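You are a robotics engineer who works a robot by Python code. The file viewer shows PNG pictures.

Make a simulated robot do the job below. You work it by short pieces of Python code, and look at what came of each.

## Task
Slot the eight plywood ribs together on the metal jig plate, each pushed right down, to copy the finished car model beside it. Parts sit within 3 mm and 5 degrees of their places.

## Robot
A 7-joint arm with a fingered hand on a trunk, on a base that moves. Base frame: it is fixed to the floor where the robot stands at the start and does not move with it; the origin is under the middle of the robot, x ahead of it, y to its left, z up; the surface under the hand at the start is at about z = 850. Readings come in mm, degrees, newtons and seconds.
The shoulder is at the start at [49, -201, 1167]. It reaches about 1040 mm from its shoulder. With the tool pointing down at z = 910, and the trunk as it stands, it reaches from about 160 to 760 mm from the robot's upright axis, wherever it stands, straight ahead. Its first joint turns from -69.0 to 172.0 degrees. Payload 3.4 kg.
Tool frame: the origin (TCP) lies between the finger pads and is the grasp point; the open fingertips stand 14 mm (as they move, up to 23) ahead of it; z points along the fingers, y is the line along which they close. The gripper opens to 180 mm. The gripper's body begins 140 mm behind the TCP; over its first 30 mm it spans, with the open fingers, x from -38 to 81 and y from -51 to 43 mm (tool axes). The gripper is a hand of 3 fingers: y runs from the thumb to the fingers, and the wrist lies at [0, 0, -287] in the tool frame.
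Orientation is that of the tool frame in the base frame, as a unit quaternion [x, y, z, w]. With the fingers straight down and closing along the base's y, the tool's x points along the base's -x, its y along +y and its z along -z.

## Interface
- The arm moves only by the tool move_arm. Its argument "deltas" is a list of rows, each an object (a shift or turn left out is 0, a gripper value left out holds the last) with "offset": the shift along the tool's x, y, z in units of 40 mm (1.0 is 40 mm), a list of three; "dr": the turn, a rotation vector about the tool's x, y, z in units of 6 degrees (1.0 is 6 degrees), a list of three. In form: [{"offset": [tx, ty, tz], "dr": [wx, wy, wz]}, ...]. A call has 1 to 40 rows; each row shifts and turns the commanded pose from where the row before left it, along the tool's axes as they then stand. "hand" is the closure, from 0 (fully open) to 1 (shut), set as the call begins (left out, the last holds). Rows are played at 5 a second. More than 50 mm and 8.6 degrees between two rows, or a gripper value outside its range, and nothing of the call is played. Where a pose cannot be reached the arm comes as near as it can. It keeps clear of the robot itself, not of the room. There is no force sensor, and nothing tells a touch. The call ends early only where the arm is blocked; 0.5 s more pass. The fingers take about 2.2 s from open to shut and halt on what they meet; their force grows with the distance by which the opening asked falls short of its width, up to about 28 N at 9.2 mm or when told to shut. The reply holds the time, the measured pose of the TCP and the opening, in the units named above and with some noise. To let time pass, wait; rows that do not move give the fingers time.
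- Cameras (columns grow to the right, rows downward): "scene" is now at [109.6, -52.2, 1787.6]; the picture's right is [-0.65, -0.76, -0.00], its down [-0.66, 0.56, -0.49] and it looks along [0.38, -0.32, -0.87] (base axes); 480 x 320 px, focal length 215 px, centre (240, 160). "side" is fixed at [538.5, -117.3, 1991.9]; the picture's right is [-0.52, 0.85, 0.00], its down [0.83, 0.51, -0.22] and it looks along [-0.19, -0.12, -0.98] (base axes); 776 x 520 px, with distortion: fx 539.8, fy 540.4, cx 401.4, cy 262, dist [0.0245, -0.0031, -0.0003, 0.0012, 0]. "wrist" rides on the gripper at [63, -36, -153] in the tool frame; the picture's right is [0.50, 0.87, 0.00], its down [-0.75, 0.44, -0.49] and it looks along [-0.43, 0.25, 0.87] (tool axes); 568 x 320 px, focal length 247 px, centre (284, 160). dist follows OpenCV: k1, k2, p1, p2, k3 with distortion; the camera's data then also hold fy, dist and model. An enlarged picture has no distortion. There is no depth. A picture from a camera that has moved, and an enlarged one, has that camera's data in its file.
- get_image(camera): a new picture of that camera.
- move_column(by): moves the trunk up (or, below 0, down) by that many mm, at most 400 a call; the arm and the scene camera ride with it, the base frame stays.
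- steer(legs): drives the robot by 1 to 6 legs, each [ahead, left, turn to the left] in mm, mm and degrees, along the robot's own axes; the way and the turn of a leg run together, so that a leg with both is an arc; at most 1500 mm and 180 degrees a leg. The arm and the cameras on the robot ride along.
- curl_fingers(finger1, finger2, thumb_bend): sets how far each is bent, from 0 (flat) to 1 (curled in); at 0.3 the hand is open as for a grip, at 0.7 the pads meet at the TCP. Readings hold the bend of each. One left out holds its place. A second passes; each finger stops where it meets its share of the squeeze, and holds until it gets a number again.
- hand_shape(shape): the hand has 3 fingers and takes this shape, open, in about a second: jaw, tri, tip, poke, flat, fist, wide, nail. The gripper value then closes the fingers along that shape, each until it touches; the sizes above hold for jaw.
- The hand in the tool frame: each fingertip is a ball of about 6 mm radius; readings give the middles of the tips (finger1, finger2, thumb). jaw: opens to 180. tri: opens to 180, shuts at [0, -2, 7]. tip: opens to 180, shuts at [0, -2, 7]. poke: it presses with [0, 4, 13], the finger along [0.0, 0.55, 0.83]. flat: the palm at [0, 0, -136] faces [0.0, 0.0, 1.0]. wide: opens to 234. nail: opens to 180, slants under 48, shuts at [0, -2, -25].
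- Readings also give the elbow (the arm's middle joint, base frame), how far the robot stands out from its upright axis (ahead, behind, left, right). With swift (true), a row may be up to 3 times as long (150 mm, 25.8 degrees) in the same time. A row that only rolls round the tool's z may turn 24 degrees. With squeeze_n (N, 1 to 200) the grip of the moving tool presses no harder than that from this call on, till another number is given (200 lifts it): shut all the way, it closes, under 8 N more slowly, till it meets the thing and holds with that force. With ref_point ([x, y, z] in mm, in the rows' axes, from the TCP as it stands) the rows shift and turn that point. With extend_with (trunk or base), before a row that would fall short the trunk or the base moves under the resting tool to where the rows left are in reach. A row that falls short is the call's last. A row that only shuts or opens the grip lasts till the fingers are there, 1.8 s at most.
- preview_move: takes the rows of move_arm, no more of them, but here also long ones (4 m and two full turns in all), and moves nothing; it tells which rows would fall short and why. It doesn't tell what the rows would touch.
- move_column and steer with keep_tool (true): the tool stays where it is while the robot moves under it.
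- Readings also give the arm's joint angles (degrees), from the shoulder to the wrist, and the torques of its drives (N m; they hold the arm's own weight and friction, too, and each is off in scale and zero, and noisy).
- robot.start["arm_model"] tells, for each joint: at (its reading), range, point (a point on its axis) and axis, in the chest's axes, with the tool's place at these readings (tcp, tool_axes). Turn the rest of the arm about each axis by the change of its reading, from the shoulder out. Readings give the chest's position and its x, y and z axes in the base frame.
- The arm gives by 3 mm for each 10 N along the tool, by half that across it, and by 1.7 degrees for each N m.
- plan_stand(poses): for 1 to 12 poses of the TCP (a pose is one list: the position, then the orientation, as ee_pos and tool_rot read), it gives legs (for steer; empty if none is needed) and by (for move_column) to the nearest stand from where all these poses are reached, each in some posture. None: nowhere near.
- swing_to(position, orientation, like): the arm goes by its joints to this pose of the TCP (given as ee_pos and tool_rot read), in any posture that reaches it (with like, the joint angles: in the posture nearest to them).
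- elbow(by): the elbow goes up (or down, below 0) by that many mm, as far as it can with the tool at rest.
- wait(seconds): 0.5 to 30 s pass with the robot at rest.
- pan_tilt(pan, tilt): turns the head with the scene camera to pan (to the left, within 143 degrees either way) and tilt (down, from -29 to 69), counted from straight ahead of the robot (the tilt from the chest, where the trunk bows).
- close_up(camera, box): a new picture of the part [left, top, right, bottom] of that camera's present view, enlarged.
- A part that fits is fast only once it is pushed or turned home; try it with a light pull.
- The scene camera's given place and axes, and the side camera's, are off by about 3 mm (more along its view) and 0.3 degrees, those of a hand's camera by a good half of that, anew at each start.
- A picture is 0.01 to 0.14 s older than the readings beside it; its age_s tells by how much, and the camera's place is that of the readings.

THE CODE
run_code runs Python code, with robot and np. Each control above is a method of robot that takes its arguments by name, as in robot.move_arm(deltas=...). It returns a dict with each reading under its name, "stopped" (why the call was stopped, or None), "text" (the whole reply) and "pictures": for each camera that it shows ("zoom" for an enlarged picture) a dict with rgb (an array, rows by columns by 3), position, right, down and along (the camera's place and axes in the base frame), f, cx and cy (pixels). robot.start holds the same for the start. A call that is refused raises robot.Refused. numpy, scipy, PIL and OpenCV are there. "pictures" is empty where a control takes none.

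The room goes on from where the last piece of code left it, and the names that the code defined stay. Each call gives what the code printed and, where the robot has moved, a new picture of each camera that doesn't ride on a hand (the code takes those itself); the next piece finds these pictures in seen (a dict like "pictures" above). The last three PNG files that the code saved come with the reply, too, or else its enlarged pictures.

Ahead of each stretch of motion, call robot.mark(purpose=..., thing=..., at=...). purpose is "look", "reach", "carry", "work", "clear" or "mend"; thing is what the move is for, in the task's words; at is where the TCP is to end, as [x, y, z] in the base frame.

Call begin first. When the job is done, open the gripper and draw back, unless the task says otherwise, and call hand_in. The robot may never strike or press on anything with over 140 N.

Request:
begin()

```text
The code runs in /workdir/runs/start0.
t: 0.0
ee_pos: [433.6, -364.8, 1142.5]
tool_rot: [0.001, 1.0, 0.0, 0.0]
gripper_width: 179.8
shape: jaw
bend: [0.3, 0.3, 0.3]
fingertips: [[83.3, 47.9, 7.0], [-82.8, 48.1, 7.1], [-0.1, -95.7, 7.3]]
joint angles: [2.8, 132.4, 9.0, 99.9, -47.7, 87.1, 103.5]
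joint torques: [10.5, 13.94, 8.92, -6.56, 0.92, -0.05, -0.19]
elbow: [96.3, -482.1, 1428.9]
trunk travel left (down, up): [-275.0, 267.0]
robot x, y, heading: [0.4, 1.1, -0.1]
stands out: [525.0, 255.0, 237.0, 570.0]
chest position: [31.6, -5.9, 1168.3]
chest axes: [[0.9952, 0.0005, -0.098], [0.0, 1.0, 0.0052], [0.098, -0.0052, 0.9952]]
head pan, tilt: [-40.2, 60.2]
at 0 s; pictures: scene, side
```

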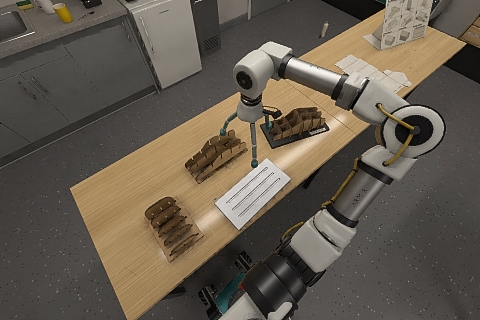

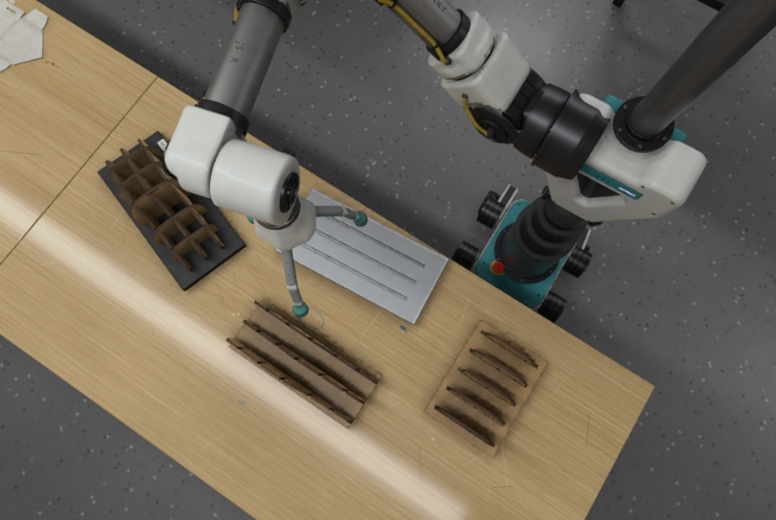

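```python
import pprint
print({k:v for k,v in robot.start.items() if k not in('pictures','text')})
print(robot.start['pictures'].keys())
from PIL import Image
def save(p,name,scale=1):
    im=Image.fromarray(np.asarray(p['rgb']).astype('uint8'))
    if scale!=1: im=im.resize((int(im.width*scale),int(im.height*scale)),Image.LANCZOS)
    im.save(name)
def meta(p): return {k:v for k,v in p.items() if k!='rgb'}
Z={}
for n,b in dict(model=[85,125,265,295],long=[215,280,395,440],cross=[405,305,575,465]).items():
    r=robot.close_up(camera='side',box=b)
    Z[n]=r['pictures']['zoom']; print(meta(Z[n]),Z[n]['rgb'].shape)
    save(Z[n],n+'.png')
```

```text
{'stopped': None, 't': 0.0, 'ee_pos': [433.6, -364.8, 1142.5], 'tool_rot': [0.001, 1.0, 0.0, 0.0], 'gripper_width': 179.8, 'shape': 'jaw', 'bend': [0.3, 0.3, 0.3], 'fingertips': [[83.3, 47.9, 7.0], [-82.8, 48.1, 7.1], [-0.1, -95.7, 7.3]], 'joint angles': [2.8, 132.4, 9.0, 99.9, -47.7, 87.1, 103.5], 'joint torques': [10.5, 13.94, 8.92, -6.56, 0.92, -0.05, -0.19], 'elbow': [96.3, -482.1, 1428.9], 'trunk travel left (down, up)': [-275.0, 267.0], 'robot x, y, heading': [0.4, 1.1, -0.1], 'stands out': [525.0, 255.0, 237.0, 570.0], 'chest position': [31.6, -5.9, 1168.3], 'chest axes': [[0.9952, 0.0005, -0.098], [0.0, 1.0, 0.0052], [0.098, -0.0052, 0.9952]], 'head pan, tilt': [-40.2, 60.2], 'arm_model': {'at': [2.76, 132.41, 8.95, 99.93, -47.73, 87.12, 103.45], 'range': [[-66.0, 170.0], [-23.0, 147.0], [-147.0, 147.0], [2.0, 144.0], [-164.0, 164.0], [-115.0, 115.0], [-172.0, 172.0]], 'point': [[17.3, -119.9, 1.0], [17.2, -194.8, 1.4], [13.3, -279.7, 79.6], [35.5, -474.2, 267.4], [150.4, -470.7, 294.8], [369.9, -350.4, 303.4], [375.4, -351.0, 248.7]], 'axis': [[-0.0005, -1.0, 0.0052], [-0.9987, 0.0003, -0.0503], [-0.0343, -0.7348, 0.6775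], [-0.1917, 0.6701, 0.7171], [0.9721, 0.2304, 0.0446], [-0.2291, 0.9729, -0.0324], [0.0996, -0.0097, -0.995]], 'slides': [False, False, False, False, False, False, False], 'tcp': [398.5, -353.2, 17.6], 'tool_axes': [[-0.995, 0.0014, -0.0996], [0.0024, 1.0, -0.0095], [0.0996, -0.0097, -0.995]]}}
dict_keys(['scene', 'wrist', 'side'])
{'position': array([ 538.5, -117.3, 1991.9]), 'right': array([-0.5225,  0.8527,  0.    ]), 'down': array([ 0.8317,  0.5096, -0.2205]), 'along': array([-0.188 , -0.1152, -0.9754]), 'f': 1655.2, 'cx': 1078.9, 'cy': 418.4, 'age_s': 0.033} (519, 776, 3)
{'position': array([ 538.5, -117.3, 1991.9]), 'right': array([-0.5225,  0.8527,  0.    ]), 'down': array([ 0.8317,  0.5096, -0.2205]), 'along': array([-0.188 , -0.1152, -0.9754]), 'f': 1758.3, 'cx': 701.4, 'cy': -58.5, 'age_s': 0.033} (519, 776, 3)
{'position': array([ 538.5, -117.3, 1991.9]), 'right': array([-0.5225,  0.8527,  0.    ]), 'down': array([ 0.8317,  0.5096, -0.2205]), 'along': array([-0.188 , -0.1152, -0.9754]), 'f': 1760.0, 'cx': 100.3, 'cy': -139.8, 'age_s': 0.033} (519, 776, 3)
at 0 s; pictures: model.png, long.png, cross.png
```

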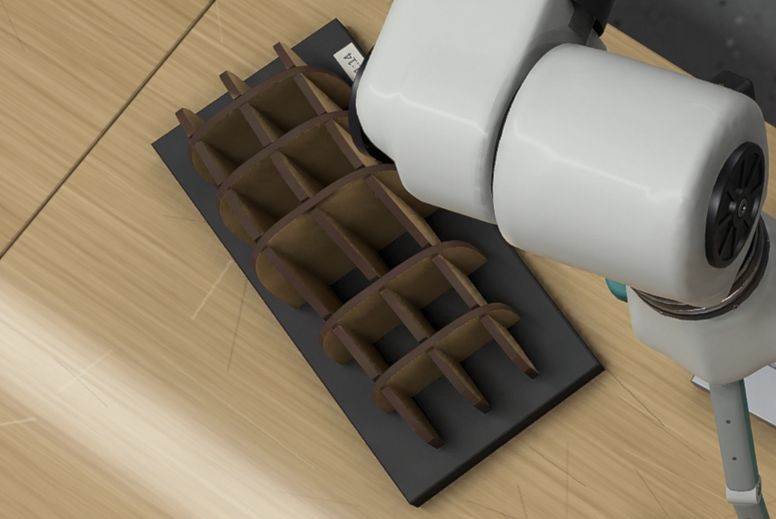

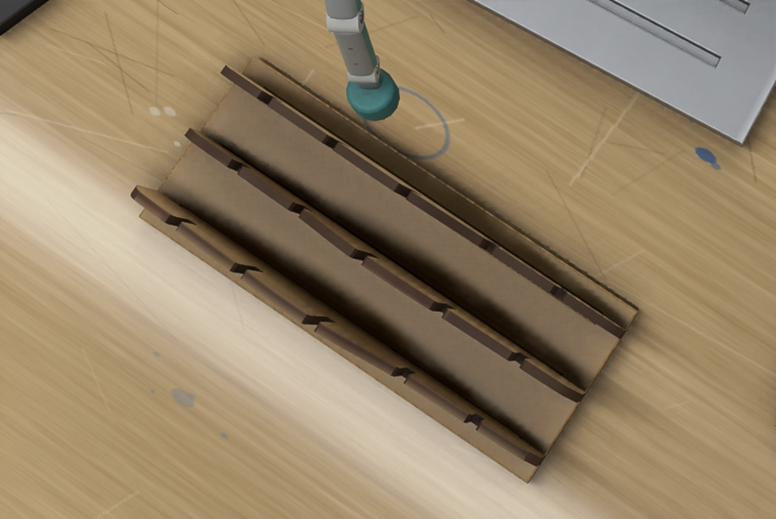

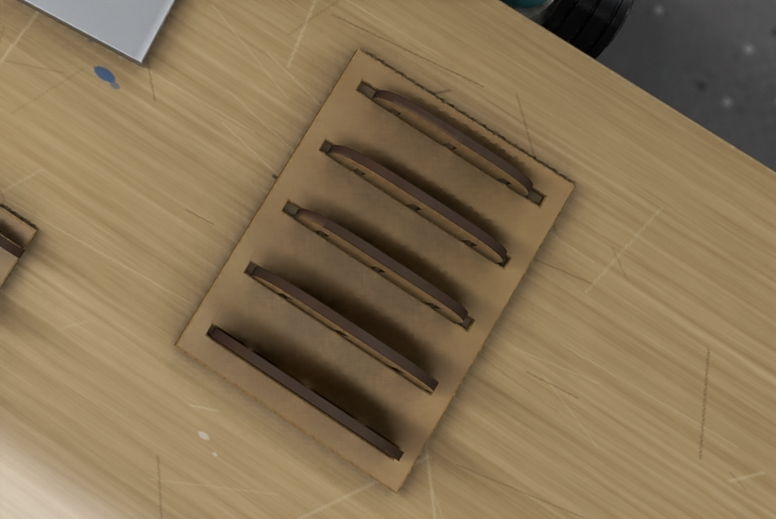

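```python
for n,b in dict(smodel=[252,94,342,154],slong=[172,124,262,190],scross=[125,190,225,270]).items():
    r=robot.close_up(camera='scene',box=b)
    Z[n]=r['pictures']['zoom']; print(meta(Z[n]),Z[n]['rgb'].shape)
    save(Z[n],n+'.png',2)
```

```text
{'position': array([ 109.6,  -52.2, 1787.6]), 'right': array([-0.6456, -0.7637, -0.0026]), 'down': array([-0.6641,  0.5631, -0.4918]), 'along': array([ 0.377 , -0.3158, -0.8707]), 'f': 1145.3, 'cx': -64.0, 'cy': 352.0, 'age_s': 0.026} (320, 480, 3)
{'position': array([ 109.6,  -52.2, 1787.6]), 'right': array([-0.6456, -0.7637, -0.0026]), 'down': array([-0.6641,  0.5631, -0.4918]), 'along': array([ 0.377 , -0.3158, -0.8707]), 'f': 1041.2, 'cx': 351.5, 'cy': 174.5, 'age_s': 0.026} (320, 480, 3)
{'position': array([ 109.6,  -52.2, 1787.6]), 'right': array([-0.6456, -0.7637, -0.0026]), 'down': array([-0.6641,  0.5631, -0.4918]), 'along': array([ 0.377 , -0.3158, -0.8707]), 'f': 859.0, 'cx': 500.0, 'cy': -120.0, 'age_s': 0.026} (320, 480, 3)
at 0 s; pictures: smodel.png, slong.png, scross.png
```

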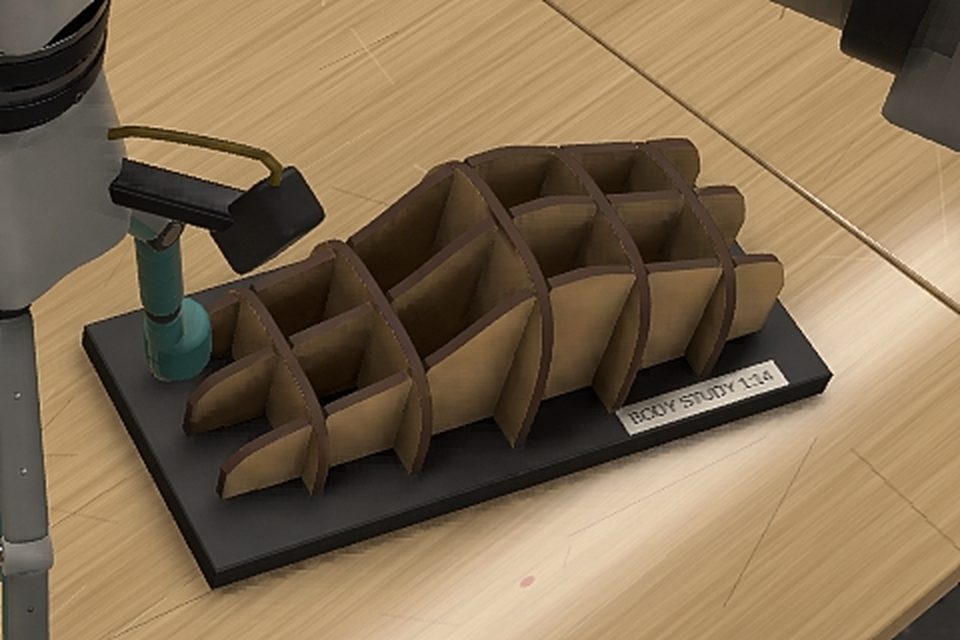

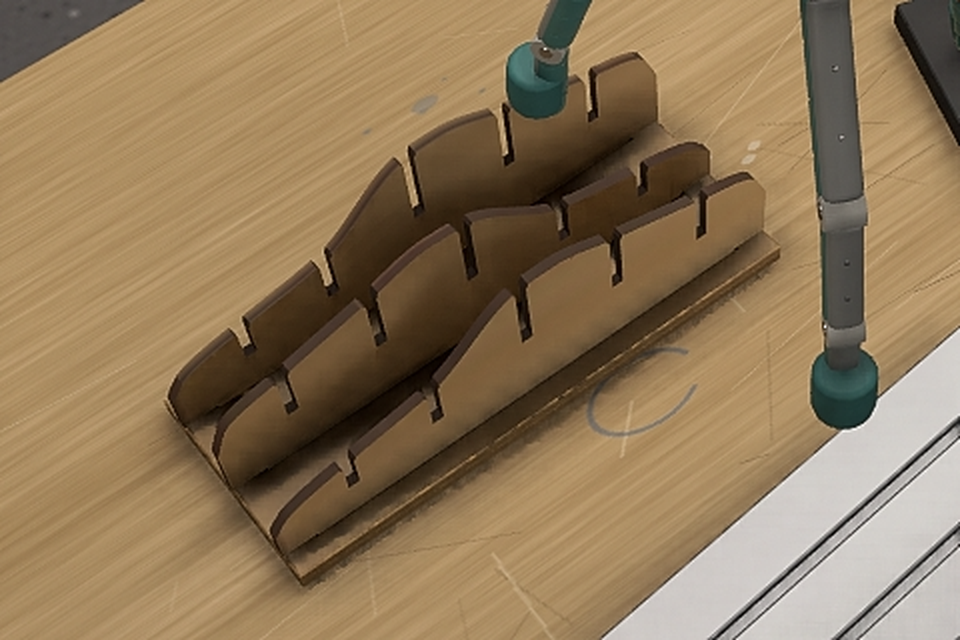

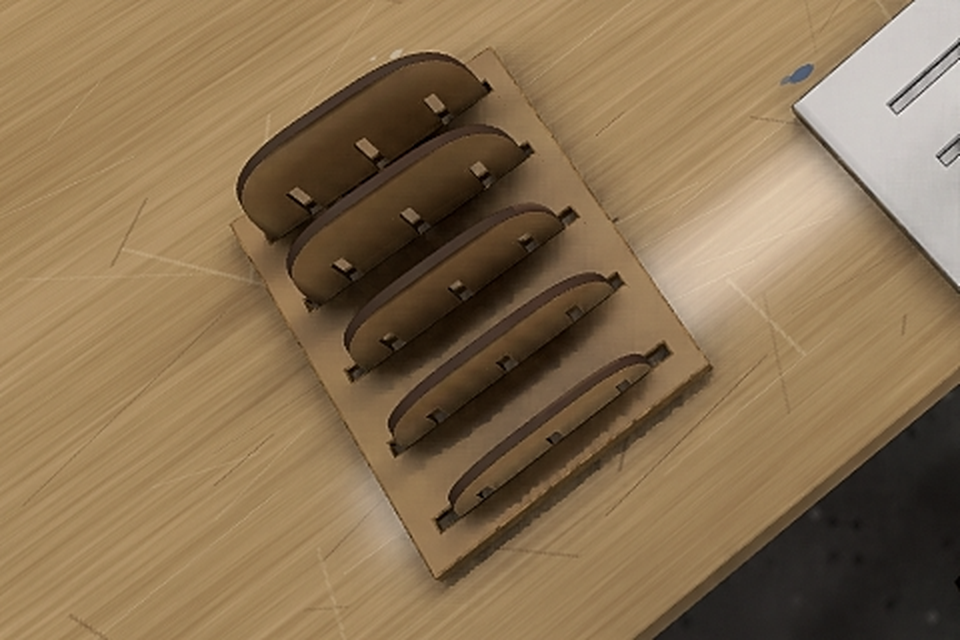

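```python
r=robot.get_image(camera='wrist'); Z['w0']=r['pictures']['wrist']; print(meta(Z['w0'])); save(Z['w0'],'w0.png',2)
r=robot.close_up(camera='side',box=[270,180,460,330]); Z['jig']=r['pictures']['zoom']; print(meta(Z['jig'])); save(Z['jig'],'jig.png',1.5)
r=robot.close_up(camera='scene',box=[200,150,310,235]); Z['sjig']=r['pictures']['zoom']; print(meta(Z['sjig'])); save(Z['sjig'],'sjig.png',2)
```

```text
{'position': array([ 368.8, -401.2, 1294.1]), 'right': array([-0.4996,  0.8663,  0.0011]), 'down': array([0.754 , 0.4341, 0.493 ]), 'along': array([ 0.4266,  0.2471, -0.87  ]), 'f': 246.6, 'cx': 284.0, 'cy': 160.0, 'age_s': 0.022}
{'position': array([ 538.5, -117.3, 1991.9]), 'right': array([-0.5225,  0.8527,  0.    ]), 'down': array([ 0.8317,  0.5096, -0.2205]), 'along': array([-0.188 , -0.1152, -0.9754]), 'f': 1871.9, 'cx': 514.1, 'cy': 283.8, 'age_s': 0.033}
{'position': array([ 109.6,  -52.2, 1787.6]), 'right': array([-0.6456, -0.7637, -0.0026]), 'down': array([-0.6641,  0.5631, -0.4918]), 'along': array([ 0.377 , -0.3158, -0.8707]), 'f': 808.5, 'cx': 183.5, 'cy': 37.6, 'age_s': 0.026}
at 0 s; pictures: w0.png, jig.png, sjig.png
```

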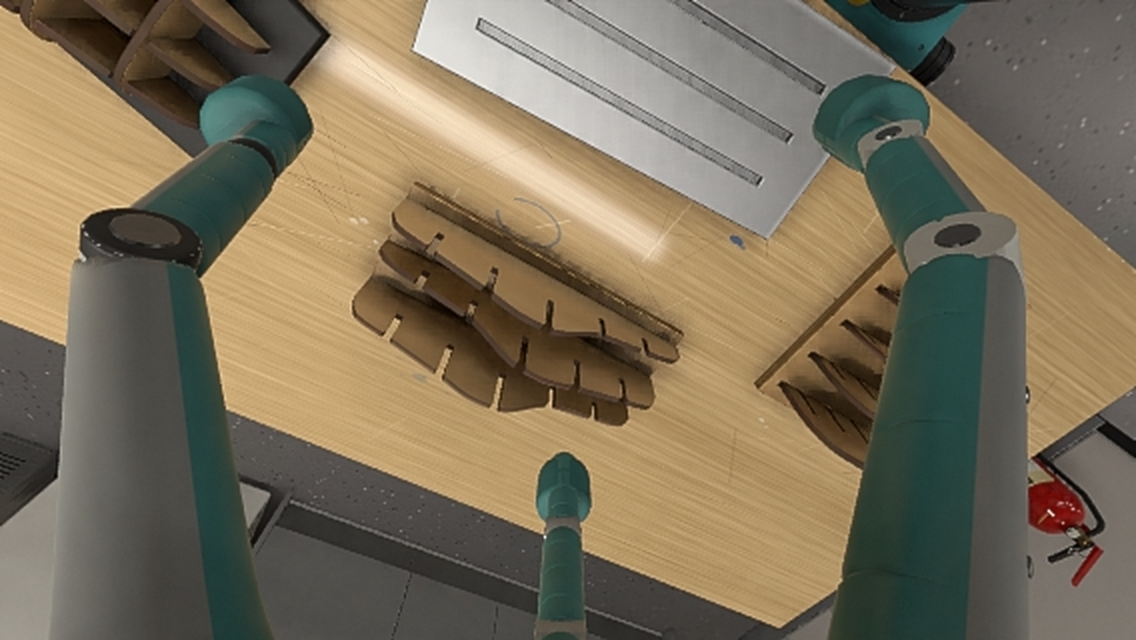

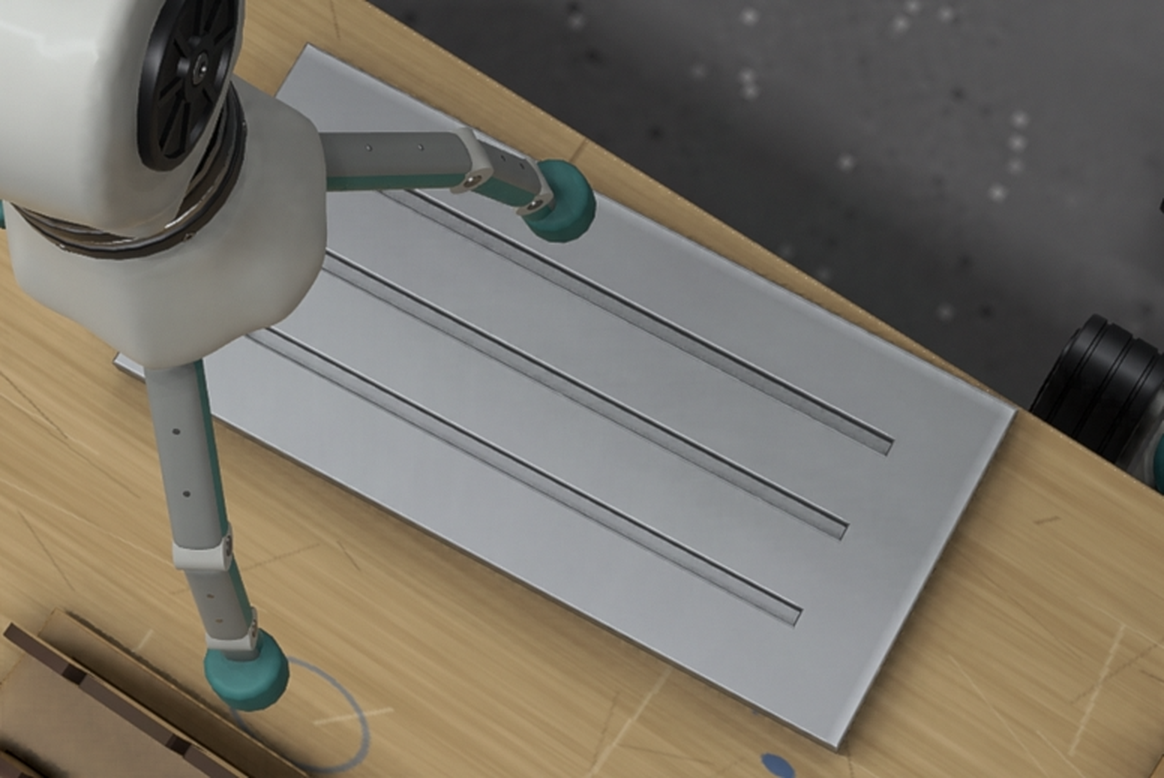

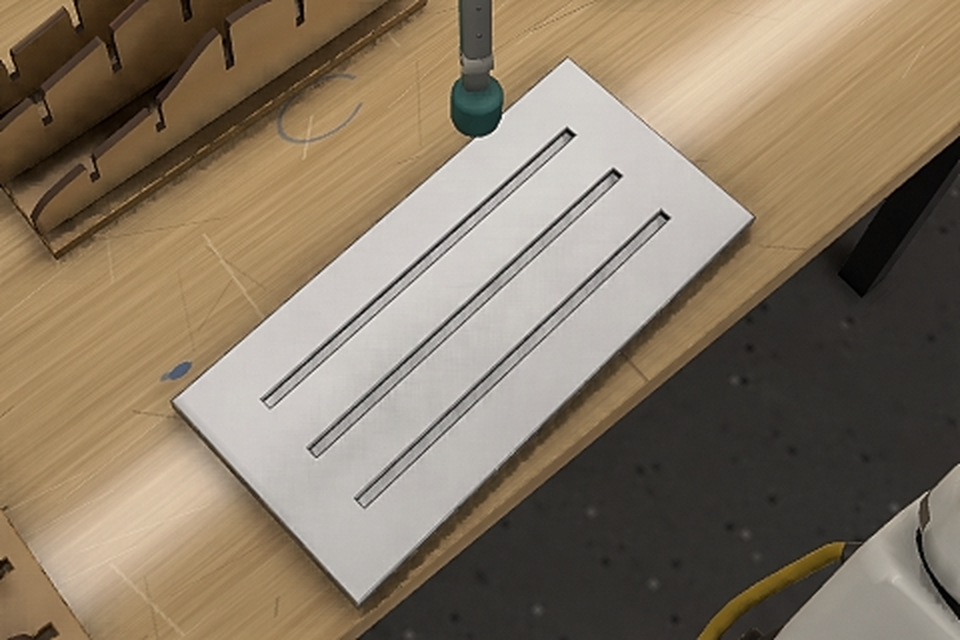

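```python
import cv2, pickle
from scipy.spatial.transform import Rotation as Rot
from scipy.optimize import least_squares
def ray(p,u,v):
    d=np.array(p['along'])+(u-p['cx'])/p['f']*np.array(p['right'])+(v-p['cy'])/p['f']*np.array(p['down'])
    return np.array(p['position'],float),d/np.linalg.norm(d)
def onz(p,u,v,z):
    o,d=ray(p,u,v); return o+d*(z-o[2])/d[2]
def proj(p,X):
    X=np.asarray(X,float)-p['position']
    M=np.array([p['right'],p['down'],p['along']]).T
    c=X@np.linalg.inv(M).T
    return np.stack([p['cx']+p['f']*c[...,0]/c[...,2],p['cy']+p['f']*c[...,1]/c[...,2]],-1)
def tri(obs):
    A=np.zeros((3,3));b=np.zeros(3);R=[]
    for p,u,v in obs:
        o,d=ray(p,u,v);M=np.eye(3)-np.outer(d,d);A+=M;b+=M@o;R.append((M,o))
    X=np.linalg.solve(A,b);return X,[round(float(np.linalg.norm(M@(X-o))),1) for M,o in R]
def zoom(cam,box,name=None,scale=1):
    p=robot.close_up(camera=cam,box=[int(round(b)) for b in box])['pictures']['zoom']
    if name: Z[name]=p; save(p,name+'.png',scale)
    return p
def warp(p,O,U,V,ur,vr,s=4):
    # rectify onto plane O+u*U+v*V ; u to the right, v up
    us=np.arange(ur[0],ur[1],1/s)+.5/s; vs=np.arange(vr[1],vr[0],-1/s)-.5/s
    X=np.asarray(O)+us[None,:,None]*np.asarray(U)+vs[:,None,None]*np.asarray(V)
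    q=proj(p,X)-0.5
    return cv2.remap(np.ascontiguousarray(p['rgb']).astype('uint8'),q[...,0].astype('float32'),q[...,1].astype('float32'),cv2.INTER_CUBIC)
np.set_printoptions(precision=2,suppress=True,linewidth=160)
zoom('wrist',[165,80,355,220],'wlong',2)
zoom('scene',[180,130,260,184],'slong2',2.5)
zoom('scene',[258,100,338,153],'smodel2',2.5)
for k in('wlong','slong2','smodel2'):print(meta(Z[k]))
```

```text
{'position': array([ 368.8, -401.2, 1294.1]), 'right': array([-0.5 ,  0.87,  0.  ]), 'down': array([0.75, 0.43, 0.49]), 'along': array([ 0.43,  0.25, -0.87]), 'f': 563.6, 'cx': 338.9, 'cy': 182.9, 'age_s': 0.022}
{'position': array([ 109.6,  -52.2, 1787.6]), 'right': array([-0.65, -0.76, -0.  ]), 'down': array([-0.66,  0.56, -0.49]), 'along': array([ 0.38, -0.32, -0.87]), 'f': 1272.6, 'cx': 358.5, 'cy': 177.8, 'age_s': 0.026}
{'position': array([ 109.6,  -52.2, 1787.6]), 'right': array([-0.65, -0.76, -0.  ]), 'down': array([-0.66,  0.56, -0.49]), 'along': array([ 0.38, -0.32, -0.87]), 'f': 1288.5, 'cx': -108.0, 'cy': 361.0, 'age_s': 0.026}
at 0 s; pictures: wlong.png, slong2.png, smodel2.png
```

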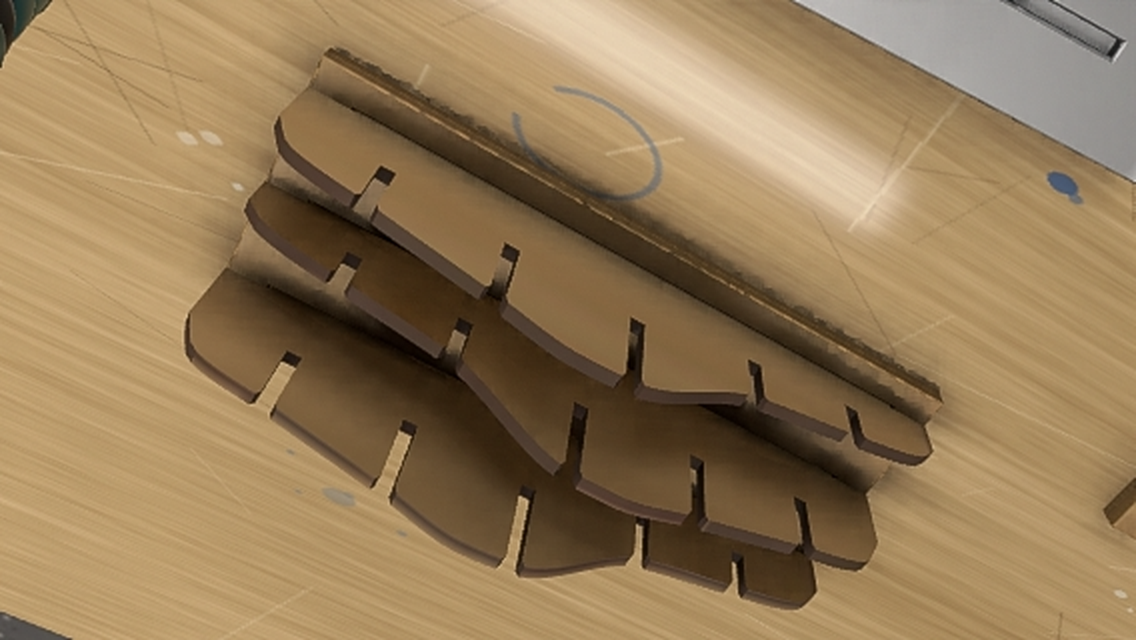

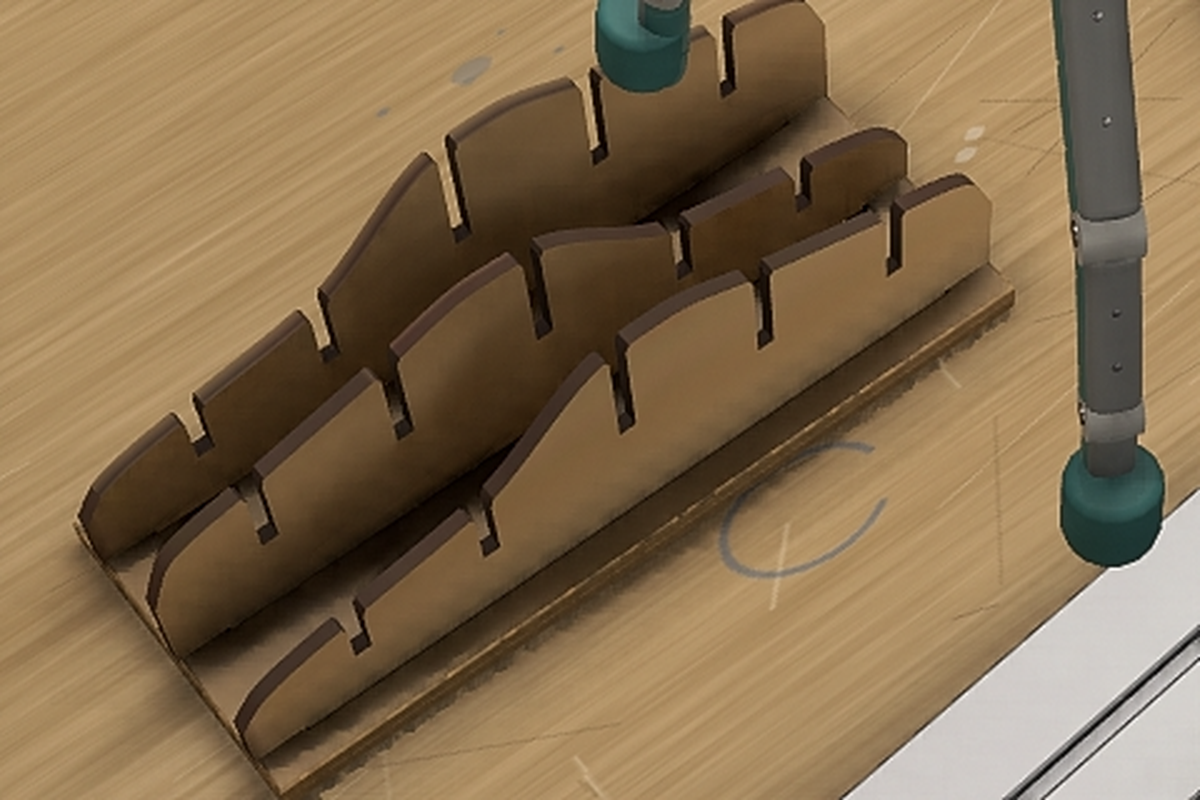

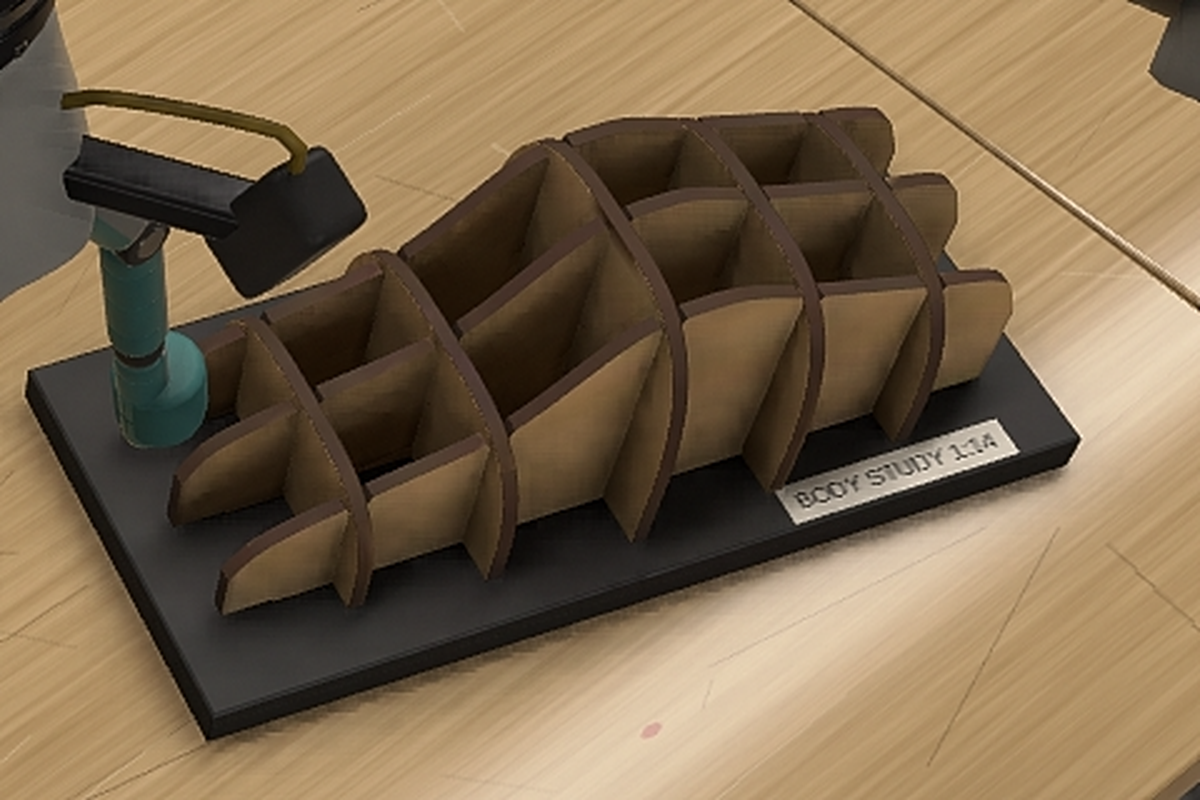

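```python
def T(*a):
    obs=[(Z[n],u/s,v/s) for n,s,u,v in a]; X,e=tri(obs); print(X,e); return X
print('jig')
T(('jig',1.5,1016,410),('sjig',2,359,599))
T(('jig',1.5,838,745),('sjig',2,171,402),('w0',2,768,236))
T(('jig',1.5,307,44),('sjig',2,755,216))
T(('jig',1.5,114,361),('sjig',2,568,58),('w0',2,412,48))
print('grooves')
T(('jig',1.5,892,447),('sjig',2,361,503))
T(('jig',1.5,847,531),('sjig',2,314,454),('w0',2,791,139))
T(('jig',1.5,800,617),('sjig',2,266,404),('w0',2,760,182))
for u,v in[(570,131),(617,173),(666,214)]: print(onz(Z['sjig'],u/2,v/2,860))
print('spot')
T(('jig',1.5,778,766),('sjig',2,180,370),('wlong',2,1062,183))
print('long rack')
T(('long',1,638,310),('slong2',2.5,278,790),('wlong',2,941,399))
T(('long',1,250,57),('slong2',2.5,1014,290),('wlong',2,326,54))
print('cross rack')
T(('cross',1,358,50),('scross',2,711,366))
T(('cross',1,574,183),('scross',2,436,577))
T(('cross',1,175,345),('scross',2,491,47))
T(('cross',1,398,491),('scross',2,230,225))
print('model')
T(('model',1,604,368),('smodel2',2.5,211,720))
T(('model',1,415,502),('smodel2',2.5,27,371))
T(('model',1,337,17),('smodel2',2.5,1081,436))
```

```text
jig
[ 259.65 -169.16  852.21] [0.8, 0.8]
[ 416.55 -158.51  853.6 ] [1.7, 2.4, 3.6]
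[ 278.51 -512.05  849.92] [1.7, 1.7]
[ 437.4  -503.92  848.01] [1.9, 1.8, 3.0]
grooves
[ 300.15 -204.94  851.93] [0.6, 0.6]
[ 339.01 -201.79  856.02] [2.1, 0.5, 2.0]
[ 380.11 -199.63  855.16] [1.5, 0.7, 2.1]
[ 394.81 -461.94  860.  ]
[ 353.66 -463.89  860.  ]
[ 313.34 -467.24  860.  ]
spot
[ 435.22 -175.68  839.65] [1.7, 0.8, 2.3]
long rack
[ 544.03 -160.54  849.81] [0.6, 2.4, 2.5]
[ 538.75 -466.37  841.66] [0.7, 1.2, 1.9]
cross rack
[337.32 -42.44 841.7 ] [0.5, 0.5]
[340.94 117.73 852.02] [1.9, 1.9]
[559.45 -48.73 850.78] [1.0, 1.0]
[561.99 112.57 854.99] [1.6, 1.6]
model
[ 463.02 -561.52  852.37] [2.6, 2.6]
[ 611.09 -613.4   860.39] [1.2, 1.2]
[ 345.79 -885.13  855.48] [2.1, 2.1]
at 0 s; pictures: none, as the robot has not moved
```

```python
zoom('wrist',[235,215,330,270],'f_th',1.5)
zoom('wrist',[60,25,200,140],'f_2',1.5)
zoom('scene',[205,90,295,175],'f_sc',2)
```

```text
at 0 s; pictures: f_th.png, f_2.png, f_sc.png
```

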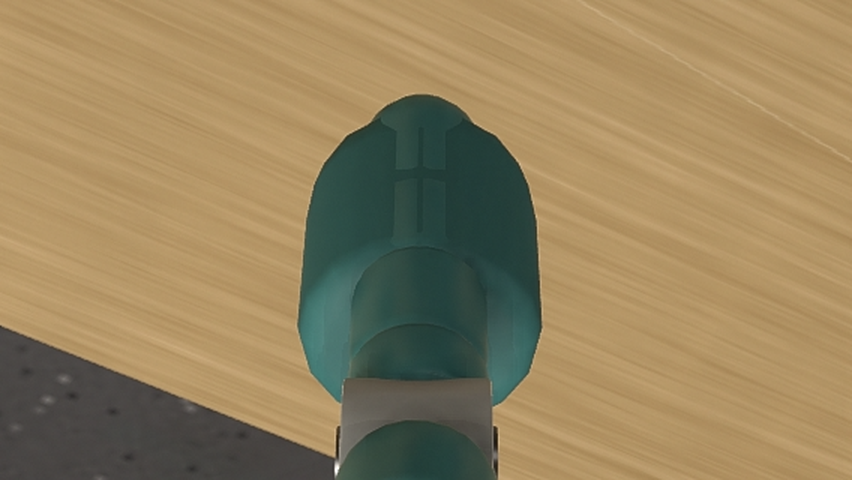

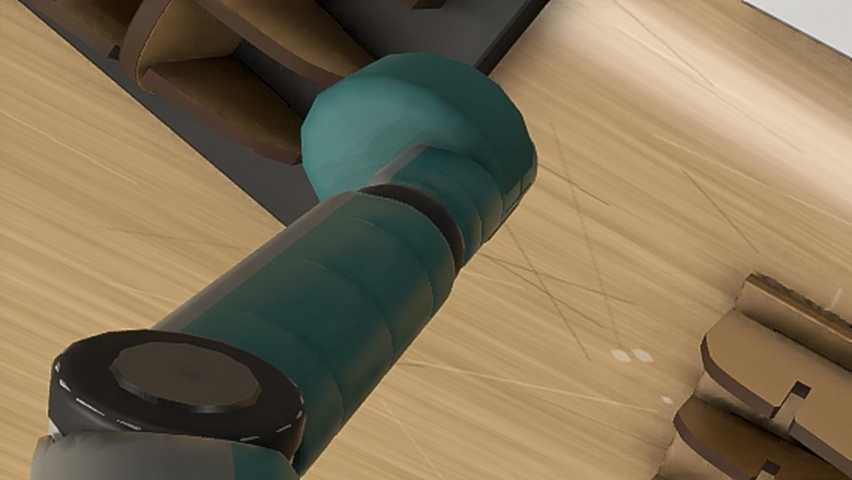

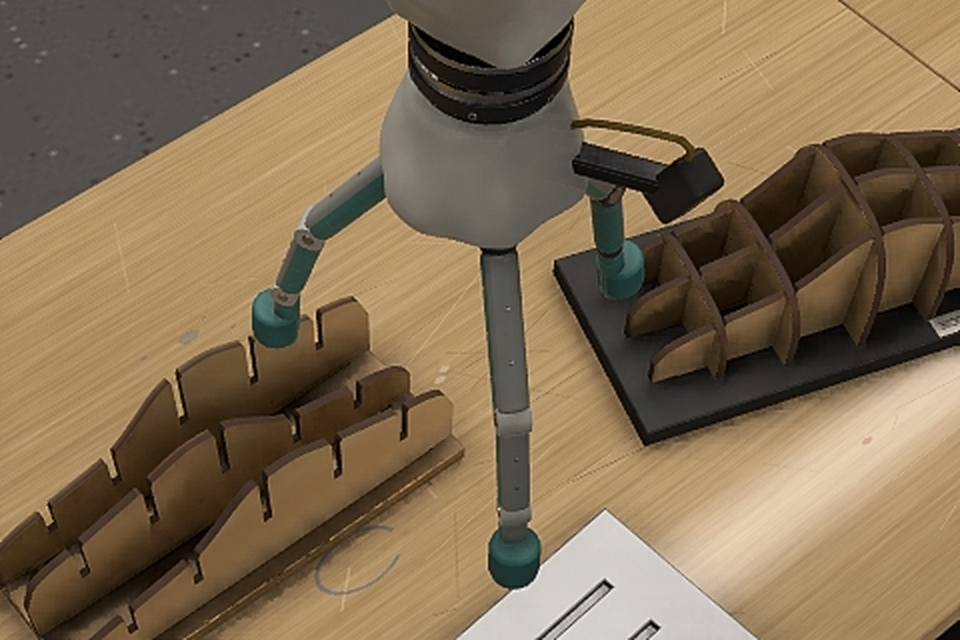

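```python
import time
SZ={'side':(776,520),'scene':(480,320),'wrist':(568,320)}
def mosaic(cam,box,k=6):
    """stitch undistorted enlargements into one pinhole picture"""
    W,H=SZ[cam]; tw,th=W/k,H/k
    x0,y0,x1,y1=box
    nx=max(1,int(np.ceil((x1-x0-tw)/(tw*.88)))+1); ny=max(1,int(np.ceil((y1-y0-th)/(th*.88)))+1)
    tiles=[]
    for yy in (np.linspace(y0,y1-th,ny) if ny>1 else [np.clip((y0+y1-th)/2,0,H-th)]):
        for xx in (np.linspace(x0,x1-tw,nx) if nx>1 else [np.clip((x0+x1-tw)/2,0,W-tw)]):
            a,b=int(xx),int(yy)
            tiles.append(zoom(cam,[a,b,min(W,a+int(np.ceil(tw))),min(H,b+int(np.ceil(th)))]))
    f=float(np.median([t['f'] for t in tiles]))
    ext=np.array([[-t['cx']/t['f'],-t['cy']/t['f'],(W-t['cx'])/t['f'],(t['rgb'].shape[0]-t['cy'])/t['f']] for t in tiles])*f
    cx,cy=-ext[:,0].min(),-ext[:,1].min(); w,h=int(ext[:,2].max()+cx),int(ext[:,3].max()+cy)
    acc=np.zeros((h,w,3),'float32');ws=np.zeros((h,w),'float32')
    for t in tiles:
        s=f/t['f']; im=t['rgb'].astype('float32'); hh,ww=im.shape[:2]
        A=np.array([[s,0,cx-0.5+s*(0.5-t['cx'])],[0,s,cy-0.5+s*(0.5-t['cy'])]])
        wt=np.minimum.outer(np.minimum(np.arange(hh),np.arange(hh)[::-1]),np.minimum(np.arange(ww),np.arange(ww)[::-1])).astype('float32'); wt=np.clip(wt-2,0,25)
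        W_=cv2.warpAffine(wt,A,(w,h)); acc+=cv2.warpAffine(im,A,(w,h),flags=cv2.INTER_CUBIC)*W_[...,None]; ws+=W_
    out=dict(rgb=np.clip(acc/np.maximum(ws,1e-6)[...,None],0,255).astype('uint8'),f=f,cx=cx,cy=cy,cam=cam)
    for kx in('position','right','down','along'): out[kx]=np.mean([t[kx] for t in tiles],0)
    out['psd']=np.std([t['position'] for t in tiles],0); out['asd']=np.std([t['along'] for t in tiles],0)
    return out
t0=time.time()
M={}
M['side0']=mosaic('side',[20,60,660,520]); print(time.time()-t0)
M['scene0']=mosaic('scene',[70,60,380,310]); print(time.time()-t0)
M['wrist0']=mosaic('wrist',[0,0,568,320],4); print(time.time()-t0)
for k in M: print(k,M[k]['rgb'].shape,M[k]['psd'],M[k]['asd']*1000,M[k]['f'])
for k in M:
    Image.fromarray(warp(M[k],[0,0,850],[0,-1,0],[1,0,0],[-300,950],[200,850],1)).save('o_'+k+'.png')
```

```text
60.279401540756226
73.8397467136383
86.70746850967407
side0 (2742, 3808, 3) [0. 0. 0.] [0. 0. 0.] 3231.5
scene0 (1481, 1843, 3) [0. 0. 0.] [0. 0. 0.] 1272.6
wrist0 (1280, 2272, 3) [0. 0. 0.] [0. 0. 0.] 986.3
at 0 s; pictures: o_side0.png, o_scene0.png, o_wrist0.png
```

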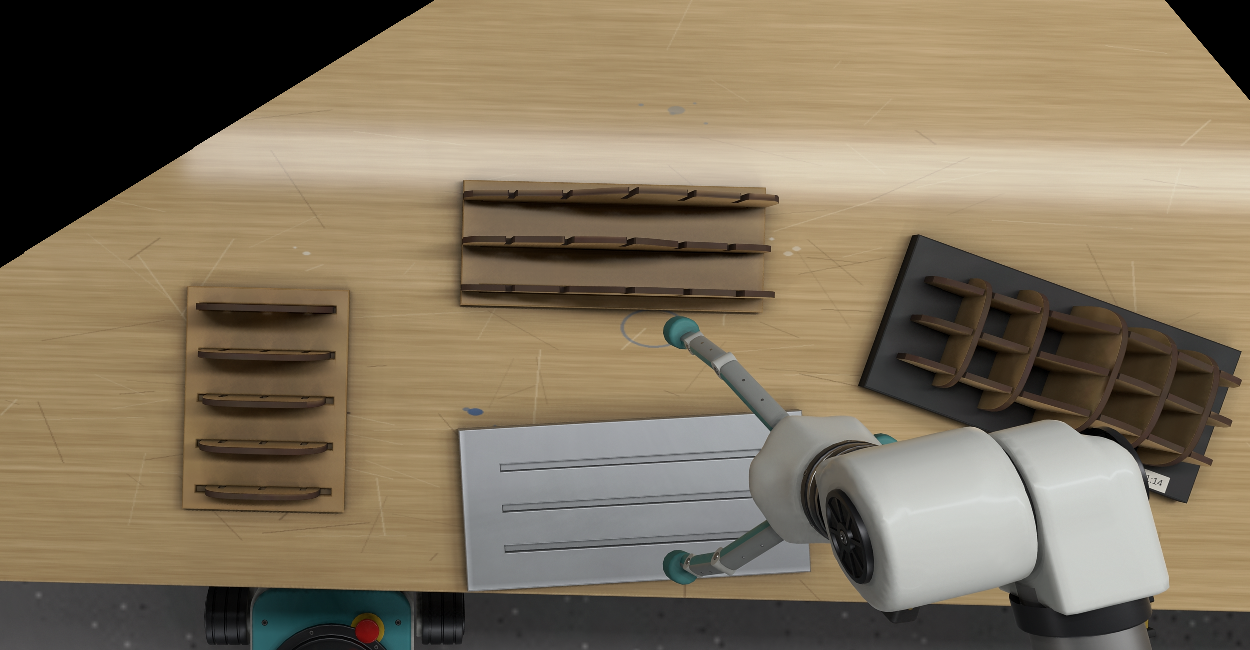

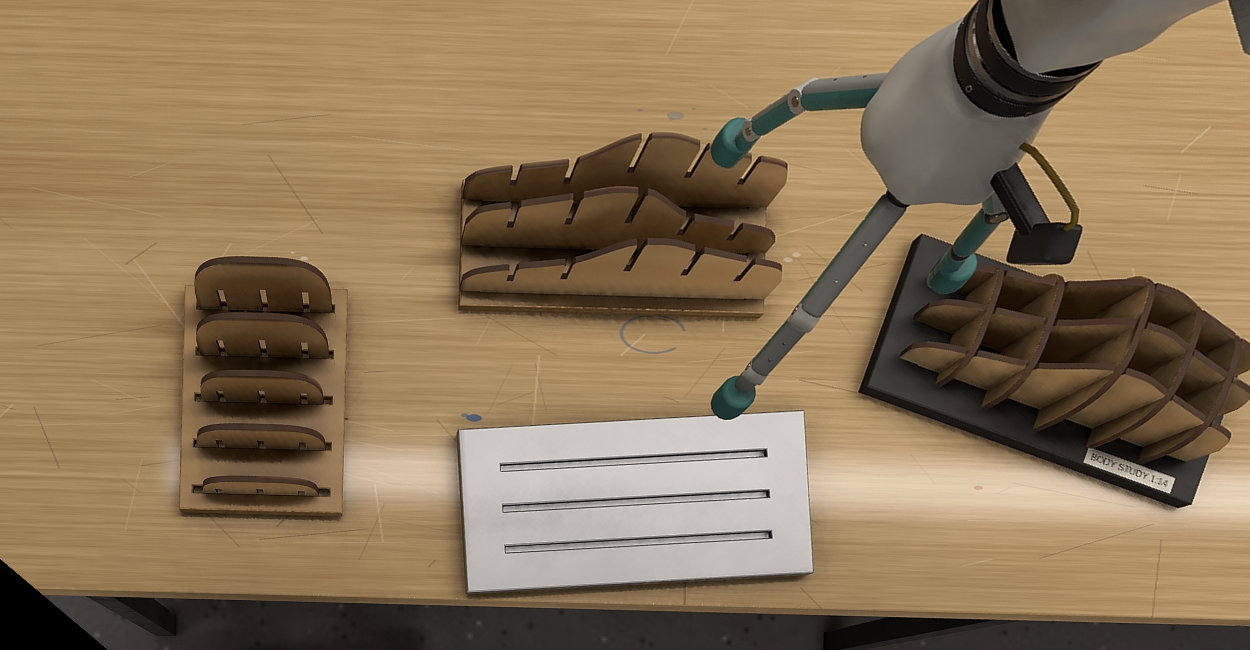

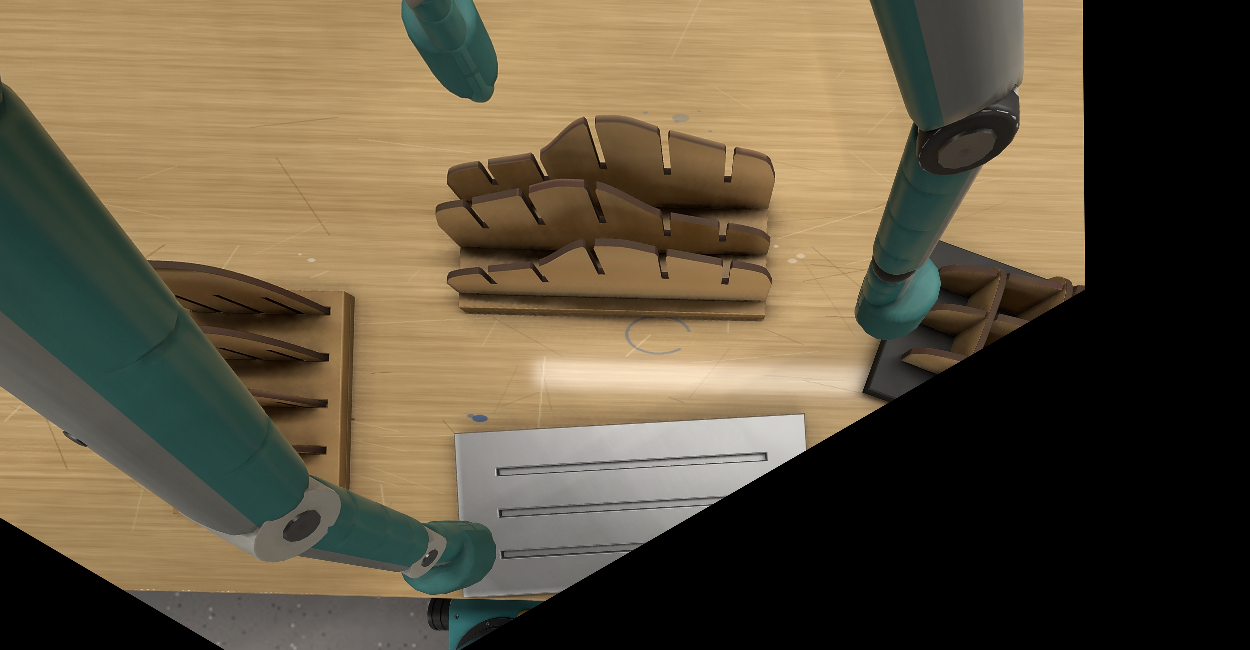

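```python
def ortho(p,z,xr,yr,s): return warp(p,[0,0,z],[0,-1,0],[1,0,0],[-yr[1],-yr[0]],xr,s)
def woodmask(im):
    h=cv2.cvtColor(im,cv2.COLOR_RGB2HSV).astype(int)
    return ((h[...,0]>=14)&(h[...,0]<=24)&(h[...,2]>135)&(h[...,1]>35))
def hp(im,s):
    g=cv2.cvtColor(im,cv2.COLOR_RGB2GRAY).astype('float32'); g=np.log(g+10)
    g=cv2.GaussianBlur(g,(0,0),0.7*s)
    gx=cv2.Sobel(g,cv2.CV_32F,1,0,ksize=3); gy=cv2.Sobel(g,cv2.CV_32F,0,1,ksize=3)
    return np.dstack([gx*3,gy])
RECT=[(335,565,-50,120),(535,672,-470,-160),(255,440,-515,-155)]
def match(pa,pb,z=845,xr=(250,850),yr=(-900,300),s=2,w=20,R=14,step=25,thr=0.6):
    A=ortho(pa,z,xr,yr,s);B=ortho(pb,z,xr,yr,s); mA,mB=woodmask(A),woodmask(B); hA,hB=hp(A,s),hp(B,s)
    out=[];W=int(w*s);RR=int(R*s)
    for i in range(W+RR,A.shape[0]-W-RR,int(step*s)):
        for j in range(W+RR,A.shape[1]-W-RR,int(step*s)):
            x=xr[1]-i/s;y=yr[1]-j/s
            if any(a-w-6<x<b+w+6 and c-w-6<y<d+w+6 for a,b,c,d in RECT):continue
            if mA[i-W:i+W,j-W:j+W].mean()<.95 or mB[i-W:i+W,j-W:j+W].mean()<.93: continue
            c=cv2.matchTemplate(hB[i-W-RR:i+W+RR,j-W-RR:j+W+RR],hA[i-W:i+W,j-W:j+W],cv2.TM_CCOEFF_NORMED)
            a,b=np.unravel_index(c.argmax(),c.shape)
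            if c[a,b]<thr or min(a,b)<1 or max(a,b)>2*RR-1: continue
            da=(c[a-1,b]-c[a+1,b])/2/(c[a-1,b]-2*c[a,b]+c[a+1,b]); db=(c[a,b-1]-c[a,b+1])/2/(c[a,b-1]-2*c[a,b]+c[a,b+1])
            XA=np.array([x,y,z]);XB=np.array([x-(a+da-RR)/s,y-(b+db-RR)/s,z])
            out.append((proj(pa,XA),proj(pb,XB),c[a,b],XA,XB))
    return out
MT={}
for a,b in[('side0','scene0'),('side0','wrist0'),('scene0','wrist0')]:
    MT[a,b]=m=match(M[a],M[b]); print(a,b,len(m))
    for q in m[::max(1,len(m)//10)]: print(q[3],q[4]-q[3],round(float(q[2]),2))
```

```text
side0 scene0 275
[ 816. -134.  845.] [-2.32  0.82  0.  ] 0.88
[ 791. -309.  845.] [-2.81  0.34  0.  ] 0.9
[ 766. -859.  845.] [-4.08 -0.31  0.  ] 0.86
[ 716. -209.  845.] [-2.87 -4.71  0.  ] 0.82
[666.  -9. 845.] [-2.68  2.16  0.  ] 0.94
[616. 191. 845.] [-2.08  3.76  0.  ] 0.93
[ 566. -109.  845.] [-3.08  1.66  0.  ] 0.94
[ 491. -159.  845.] [-3.57  1.09  0.  ] 0.92
[ 466. -509.  845.] [-4.06 -0.48  0.  ] 0.84
[366. 166. 845.] [-3.79  3.42  0.  ] 0.95
[291.  -9. 845.] [-4.55  1.4   0.  ] 0.78
side0 wrist0 213
[ 816. -209.  845.] [-4.81 -8.22  0.  ] 0.82
[ 791. -359.  845.] [-4.71 -3.07  0.  ] 0.93
[ 766. -434.  845.] [-4.88 -3.55  0.  ] 0.91
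[ 741. -559.  845.] [-4.99 -3.7   0.  ] 0.95
[691. -59. 845.] [-4.44 -2.    0.  ] 0.79
[ 666. -734.  845.] [-5.06 -4.14  0.  ] 0.79
[616.  91. 845.] [-4.38 -0.43  0.  ] 0.93
[ 591. -534.  845.] [-5.09 -3.8   0.  ] 0.98
[ 491. -284.  845.] [-5.1  -1.47  0.  ] 0.64
[441. -84. 845.] [-5.32 -1.14  0.  ] 0.91
[291. 141. 845.] [-6.36  0.75  0.  ] 0.86
scene0 wrist0 234
[816. 266. 845.] [-2.56 -3.99  0.  ] 0.89
[ 816. -409.  845.] [-1.94 -4.99  0.  ] 0.88
[ 791. -259.  845.] [-1.97 -3.19  0.  ] 0.87
[766. -59. 845.] [-2.11 -2.67  0.  ] 0.86
[741. -34. 845.] [-2.09 -3.62  0.  ] 0.92
[ 716. -534.  845.] [-1.46 -3.2   0.  ] 0.87
[666.  -9. 845.] [-2.03 -3.39  0.  ] 0.97
[616. 116. 845.] [-1.94 -2.63  0.  ] 0.89
[ 491. -184.  845.] [-1.5  -2.93  0.  ] 0.93
[ 466. -509.  845.] [-1.15 -2.96  0.  ] 0.69
[291. 166. 845.] [-2.04 -1.79  0.  ] 0.81
at 0 s; pictures: none, as the robot has not moved
```

```python
def corr(p,c):
    Rm=np.array([p['right'],p['down'],p['along']]).T
    u,_,vt=np.linalg.svd(Rm); Rm=u@vt
    q=dict(p); q['position']=np.array(p['position'])+Rm@c[:3]
    R2=Rm@Rot.from_rotvec(np.radians(c[3:6])).as_matrix()
    q['right'],q['down'],q['along']=R2.T
    return q
def onzv(p,uv,z):
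    uv=np.asarray(uv,float)
    d=p['along']+((uv[...,0:1]-p['cx'])*p['right']+(uv[...,1:2]-p['cy'])*p['down'])/p['f']
    return p['position']+d*((z-p['position'][2])/d[...,2:3])
CI={'side':0,'scene':6,'wrist':12}
SIG=np.array([2,2,4,.2,.2,.2]*2+[1.2,1.2,2,.12,.12,.12])
def res_ba(x,det=False):
    zt=x[18]; out=[x[:18]/SIG,[(zt-850)/4]]; D={}
    for (a,b),m in MT.items():
        pa=corr(M[a],x[CI[M[a]['cam']]:][:6]);pb=corr(M[b],x[CI[M[b]['cam']]:][:6])
        e=(onzv(pa,[q[0] for q in m],zt)-onzv(pb,[q[1] for q in m],zt))[:,:2]
        D[a,b]=e; r=(e/np.array([.15,.4])).ravel(); out.append(np.sign(r)*np.sqrt(np.log1p(r*r))*.6)
    return D if det else np.concatenate(out)
x0=np.zeros(19);x0[18]=845
s=least_squares(res_ba,x0); s=least_squares(res_ba,s.x); xb=s.x
print(xb[:18].reshape(3,6),xb[18]); print(np.sqrt(np.diag(np.linalg.inv(s.jac.T@s.jac))))
for k,e in res_ba(xb,True).items(): print(k,np.median(e,0),np.median(np.abs(e),0))
```

```text
[[-0.09 -1.78 -1.56  0.16 -0.06  0.01]
 [ 1.34  1.15  5.    0.26  0.04 -0.04]
 [ 0.08  1.19  0.34 -0.13 -0.16 -0.11]] 848.2557239553719
[1.13 1.28 2.79 0.05 0.04 0.08 1.11 1.08 2.41 0.03 0.05 0.07 1.01 1.   1.4  0.02 0.05 0.07 2.24]
('side0', 'scene0') [0.   0.02] [0.03 0.29]
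('side0', 'wrist0') [-0.    0.01] [0.04 0.22]
('scene0', 'wrist0') [0. 0.] [0.03 0.25]
at 0 s; pictures: none, as the robot has not moved
```

```python
from PIL import ImageDraw
def C(p): 
    if isinstance(p,str): p=M[p]
    return corr(p,xb[CI[p['cam']]:][:6])
def grid(im,ur,vr,s,step=10,flipu=False):
    I=Image.fromarray(im).convert('RGB'); d=ImageDraw.Draw(I,'RGBA')
    for u in np.arange(np.ceil(ur[0]/step)*step,ur[1],step):
        x=(u-ur[0])*s; d.line([(x,0),(x,I.height)],fill=(0,255,255,45)); d.text((x+1,1),'%d'%(-u if flipu else u),fill=(255,255,0,255))
    for v in np.arange(np.ceil(vr[0]/step)*step,vr[1],step):
        y=(vr[1]-v)*s; d.line([(0,y),(I.width,y)],fill=(0,255,255,45)); d.text((1,y-10),'%d'%v,fill=(255,255,0,255))
    return I
def gam(im,g=.6): return (255*(im/255.)**g).astype('uint8')
def top(p,z,xr,yr,s=4,step=10,g=1):
    return grid(gam(ortho(p,z,xr,yr,s),g),[-yr[1],-yr[0]],xr,s,step,True)
def vstack(ims,name):
    W=max(i.width for i in ims);O=Image.new('RGB',(W,sum(i.height for i in ims)));y=0
    for i in ims:O.paste(i,(0,y));y+=i.height
    O.save(name)
def hstack(ims,name=None):
    H=max(i.height for i in ims);O=Image.new('RGB',(sum(i.width for i in ims),H));x=0
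    for i in ims:O.paste(i,(x,0));x+=i.width
    if name:O.save(name)
    return O
vstack([top(C(k),860,(280,410),(-480,-180),4) for k in('side0','scene0','wrist0')],'a.png')
vstack([top(C('side0'),900,(530,675),(-490,-150),4,g=.6)],'b.png')
vstack([top(C('side0'),860,(330,570),(-60,130),5,g=.6)],'c.png')
```

```text
at 0 s; pictures: a.png, b.png, c.png
```

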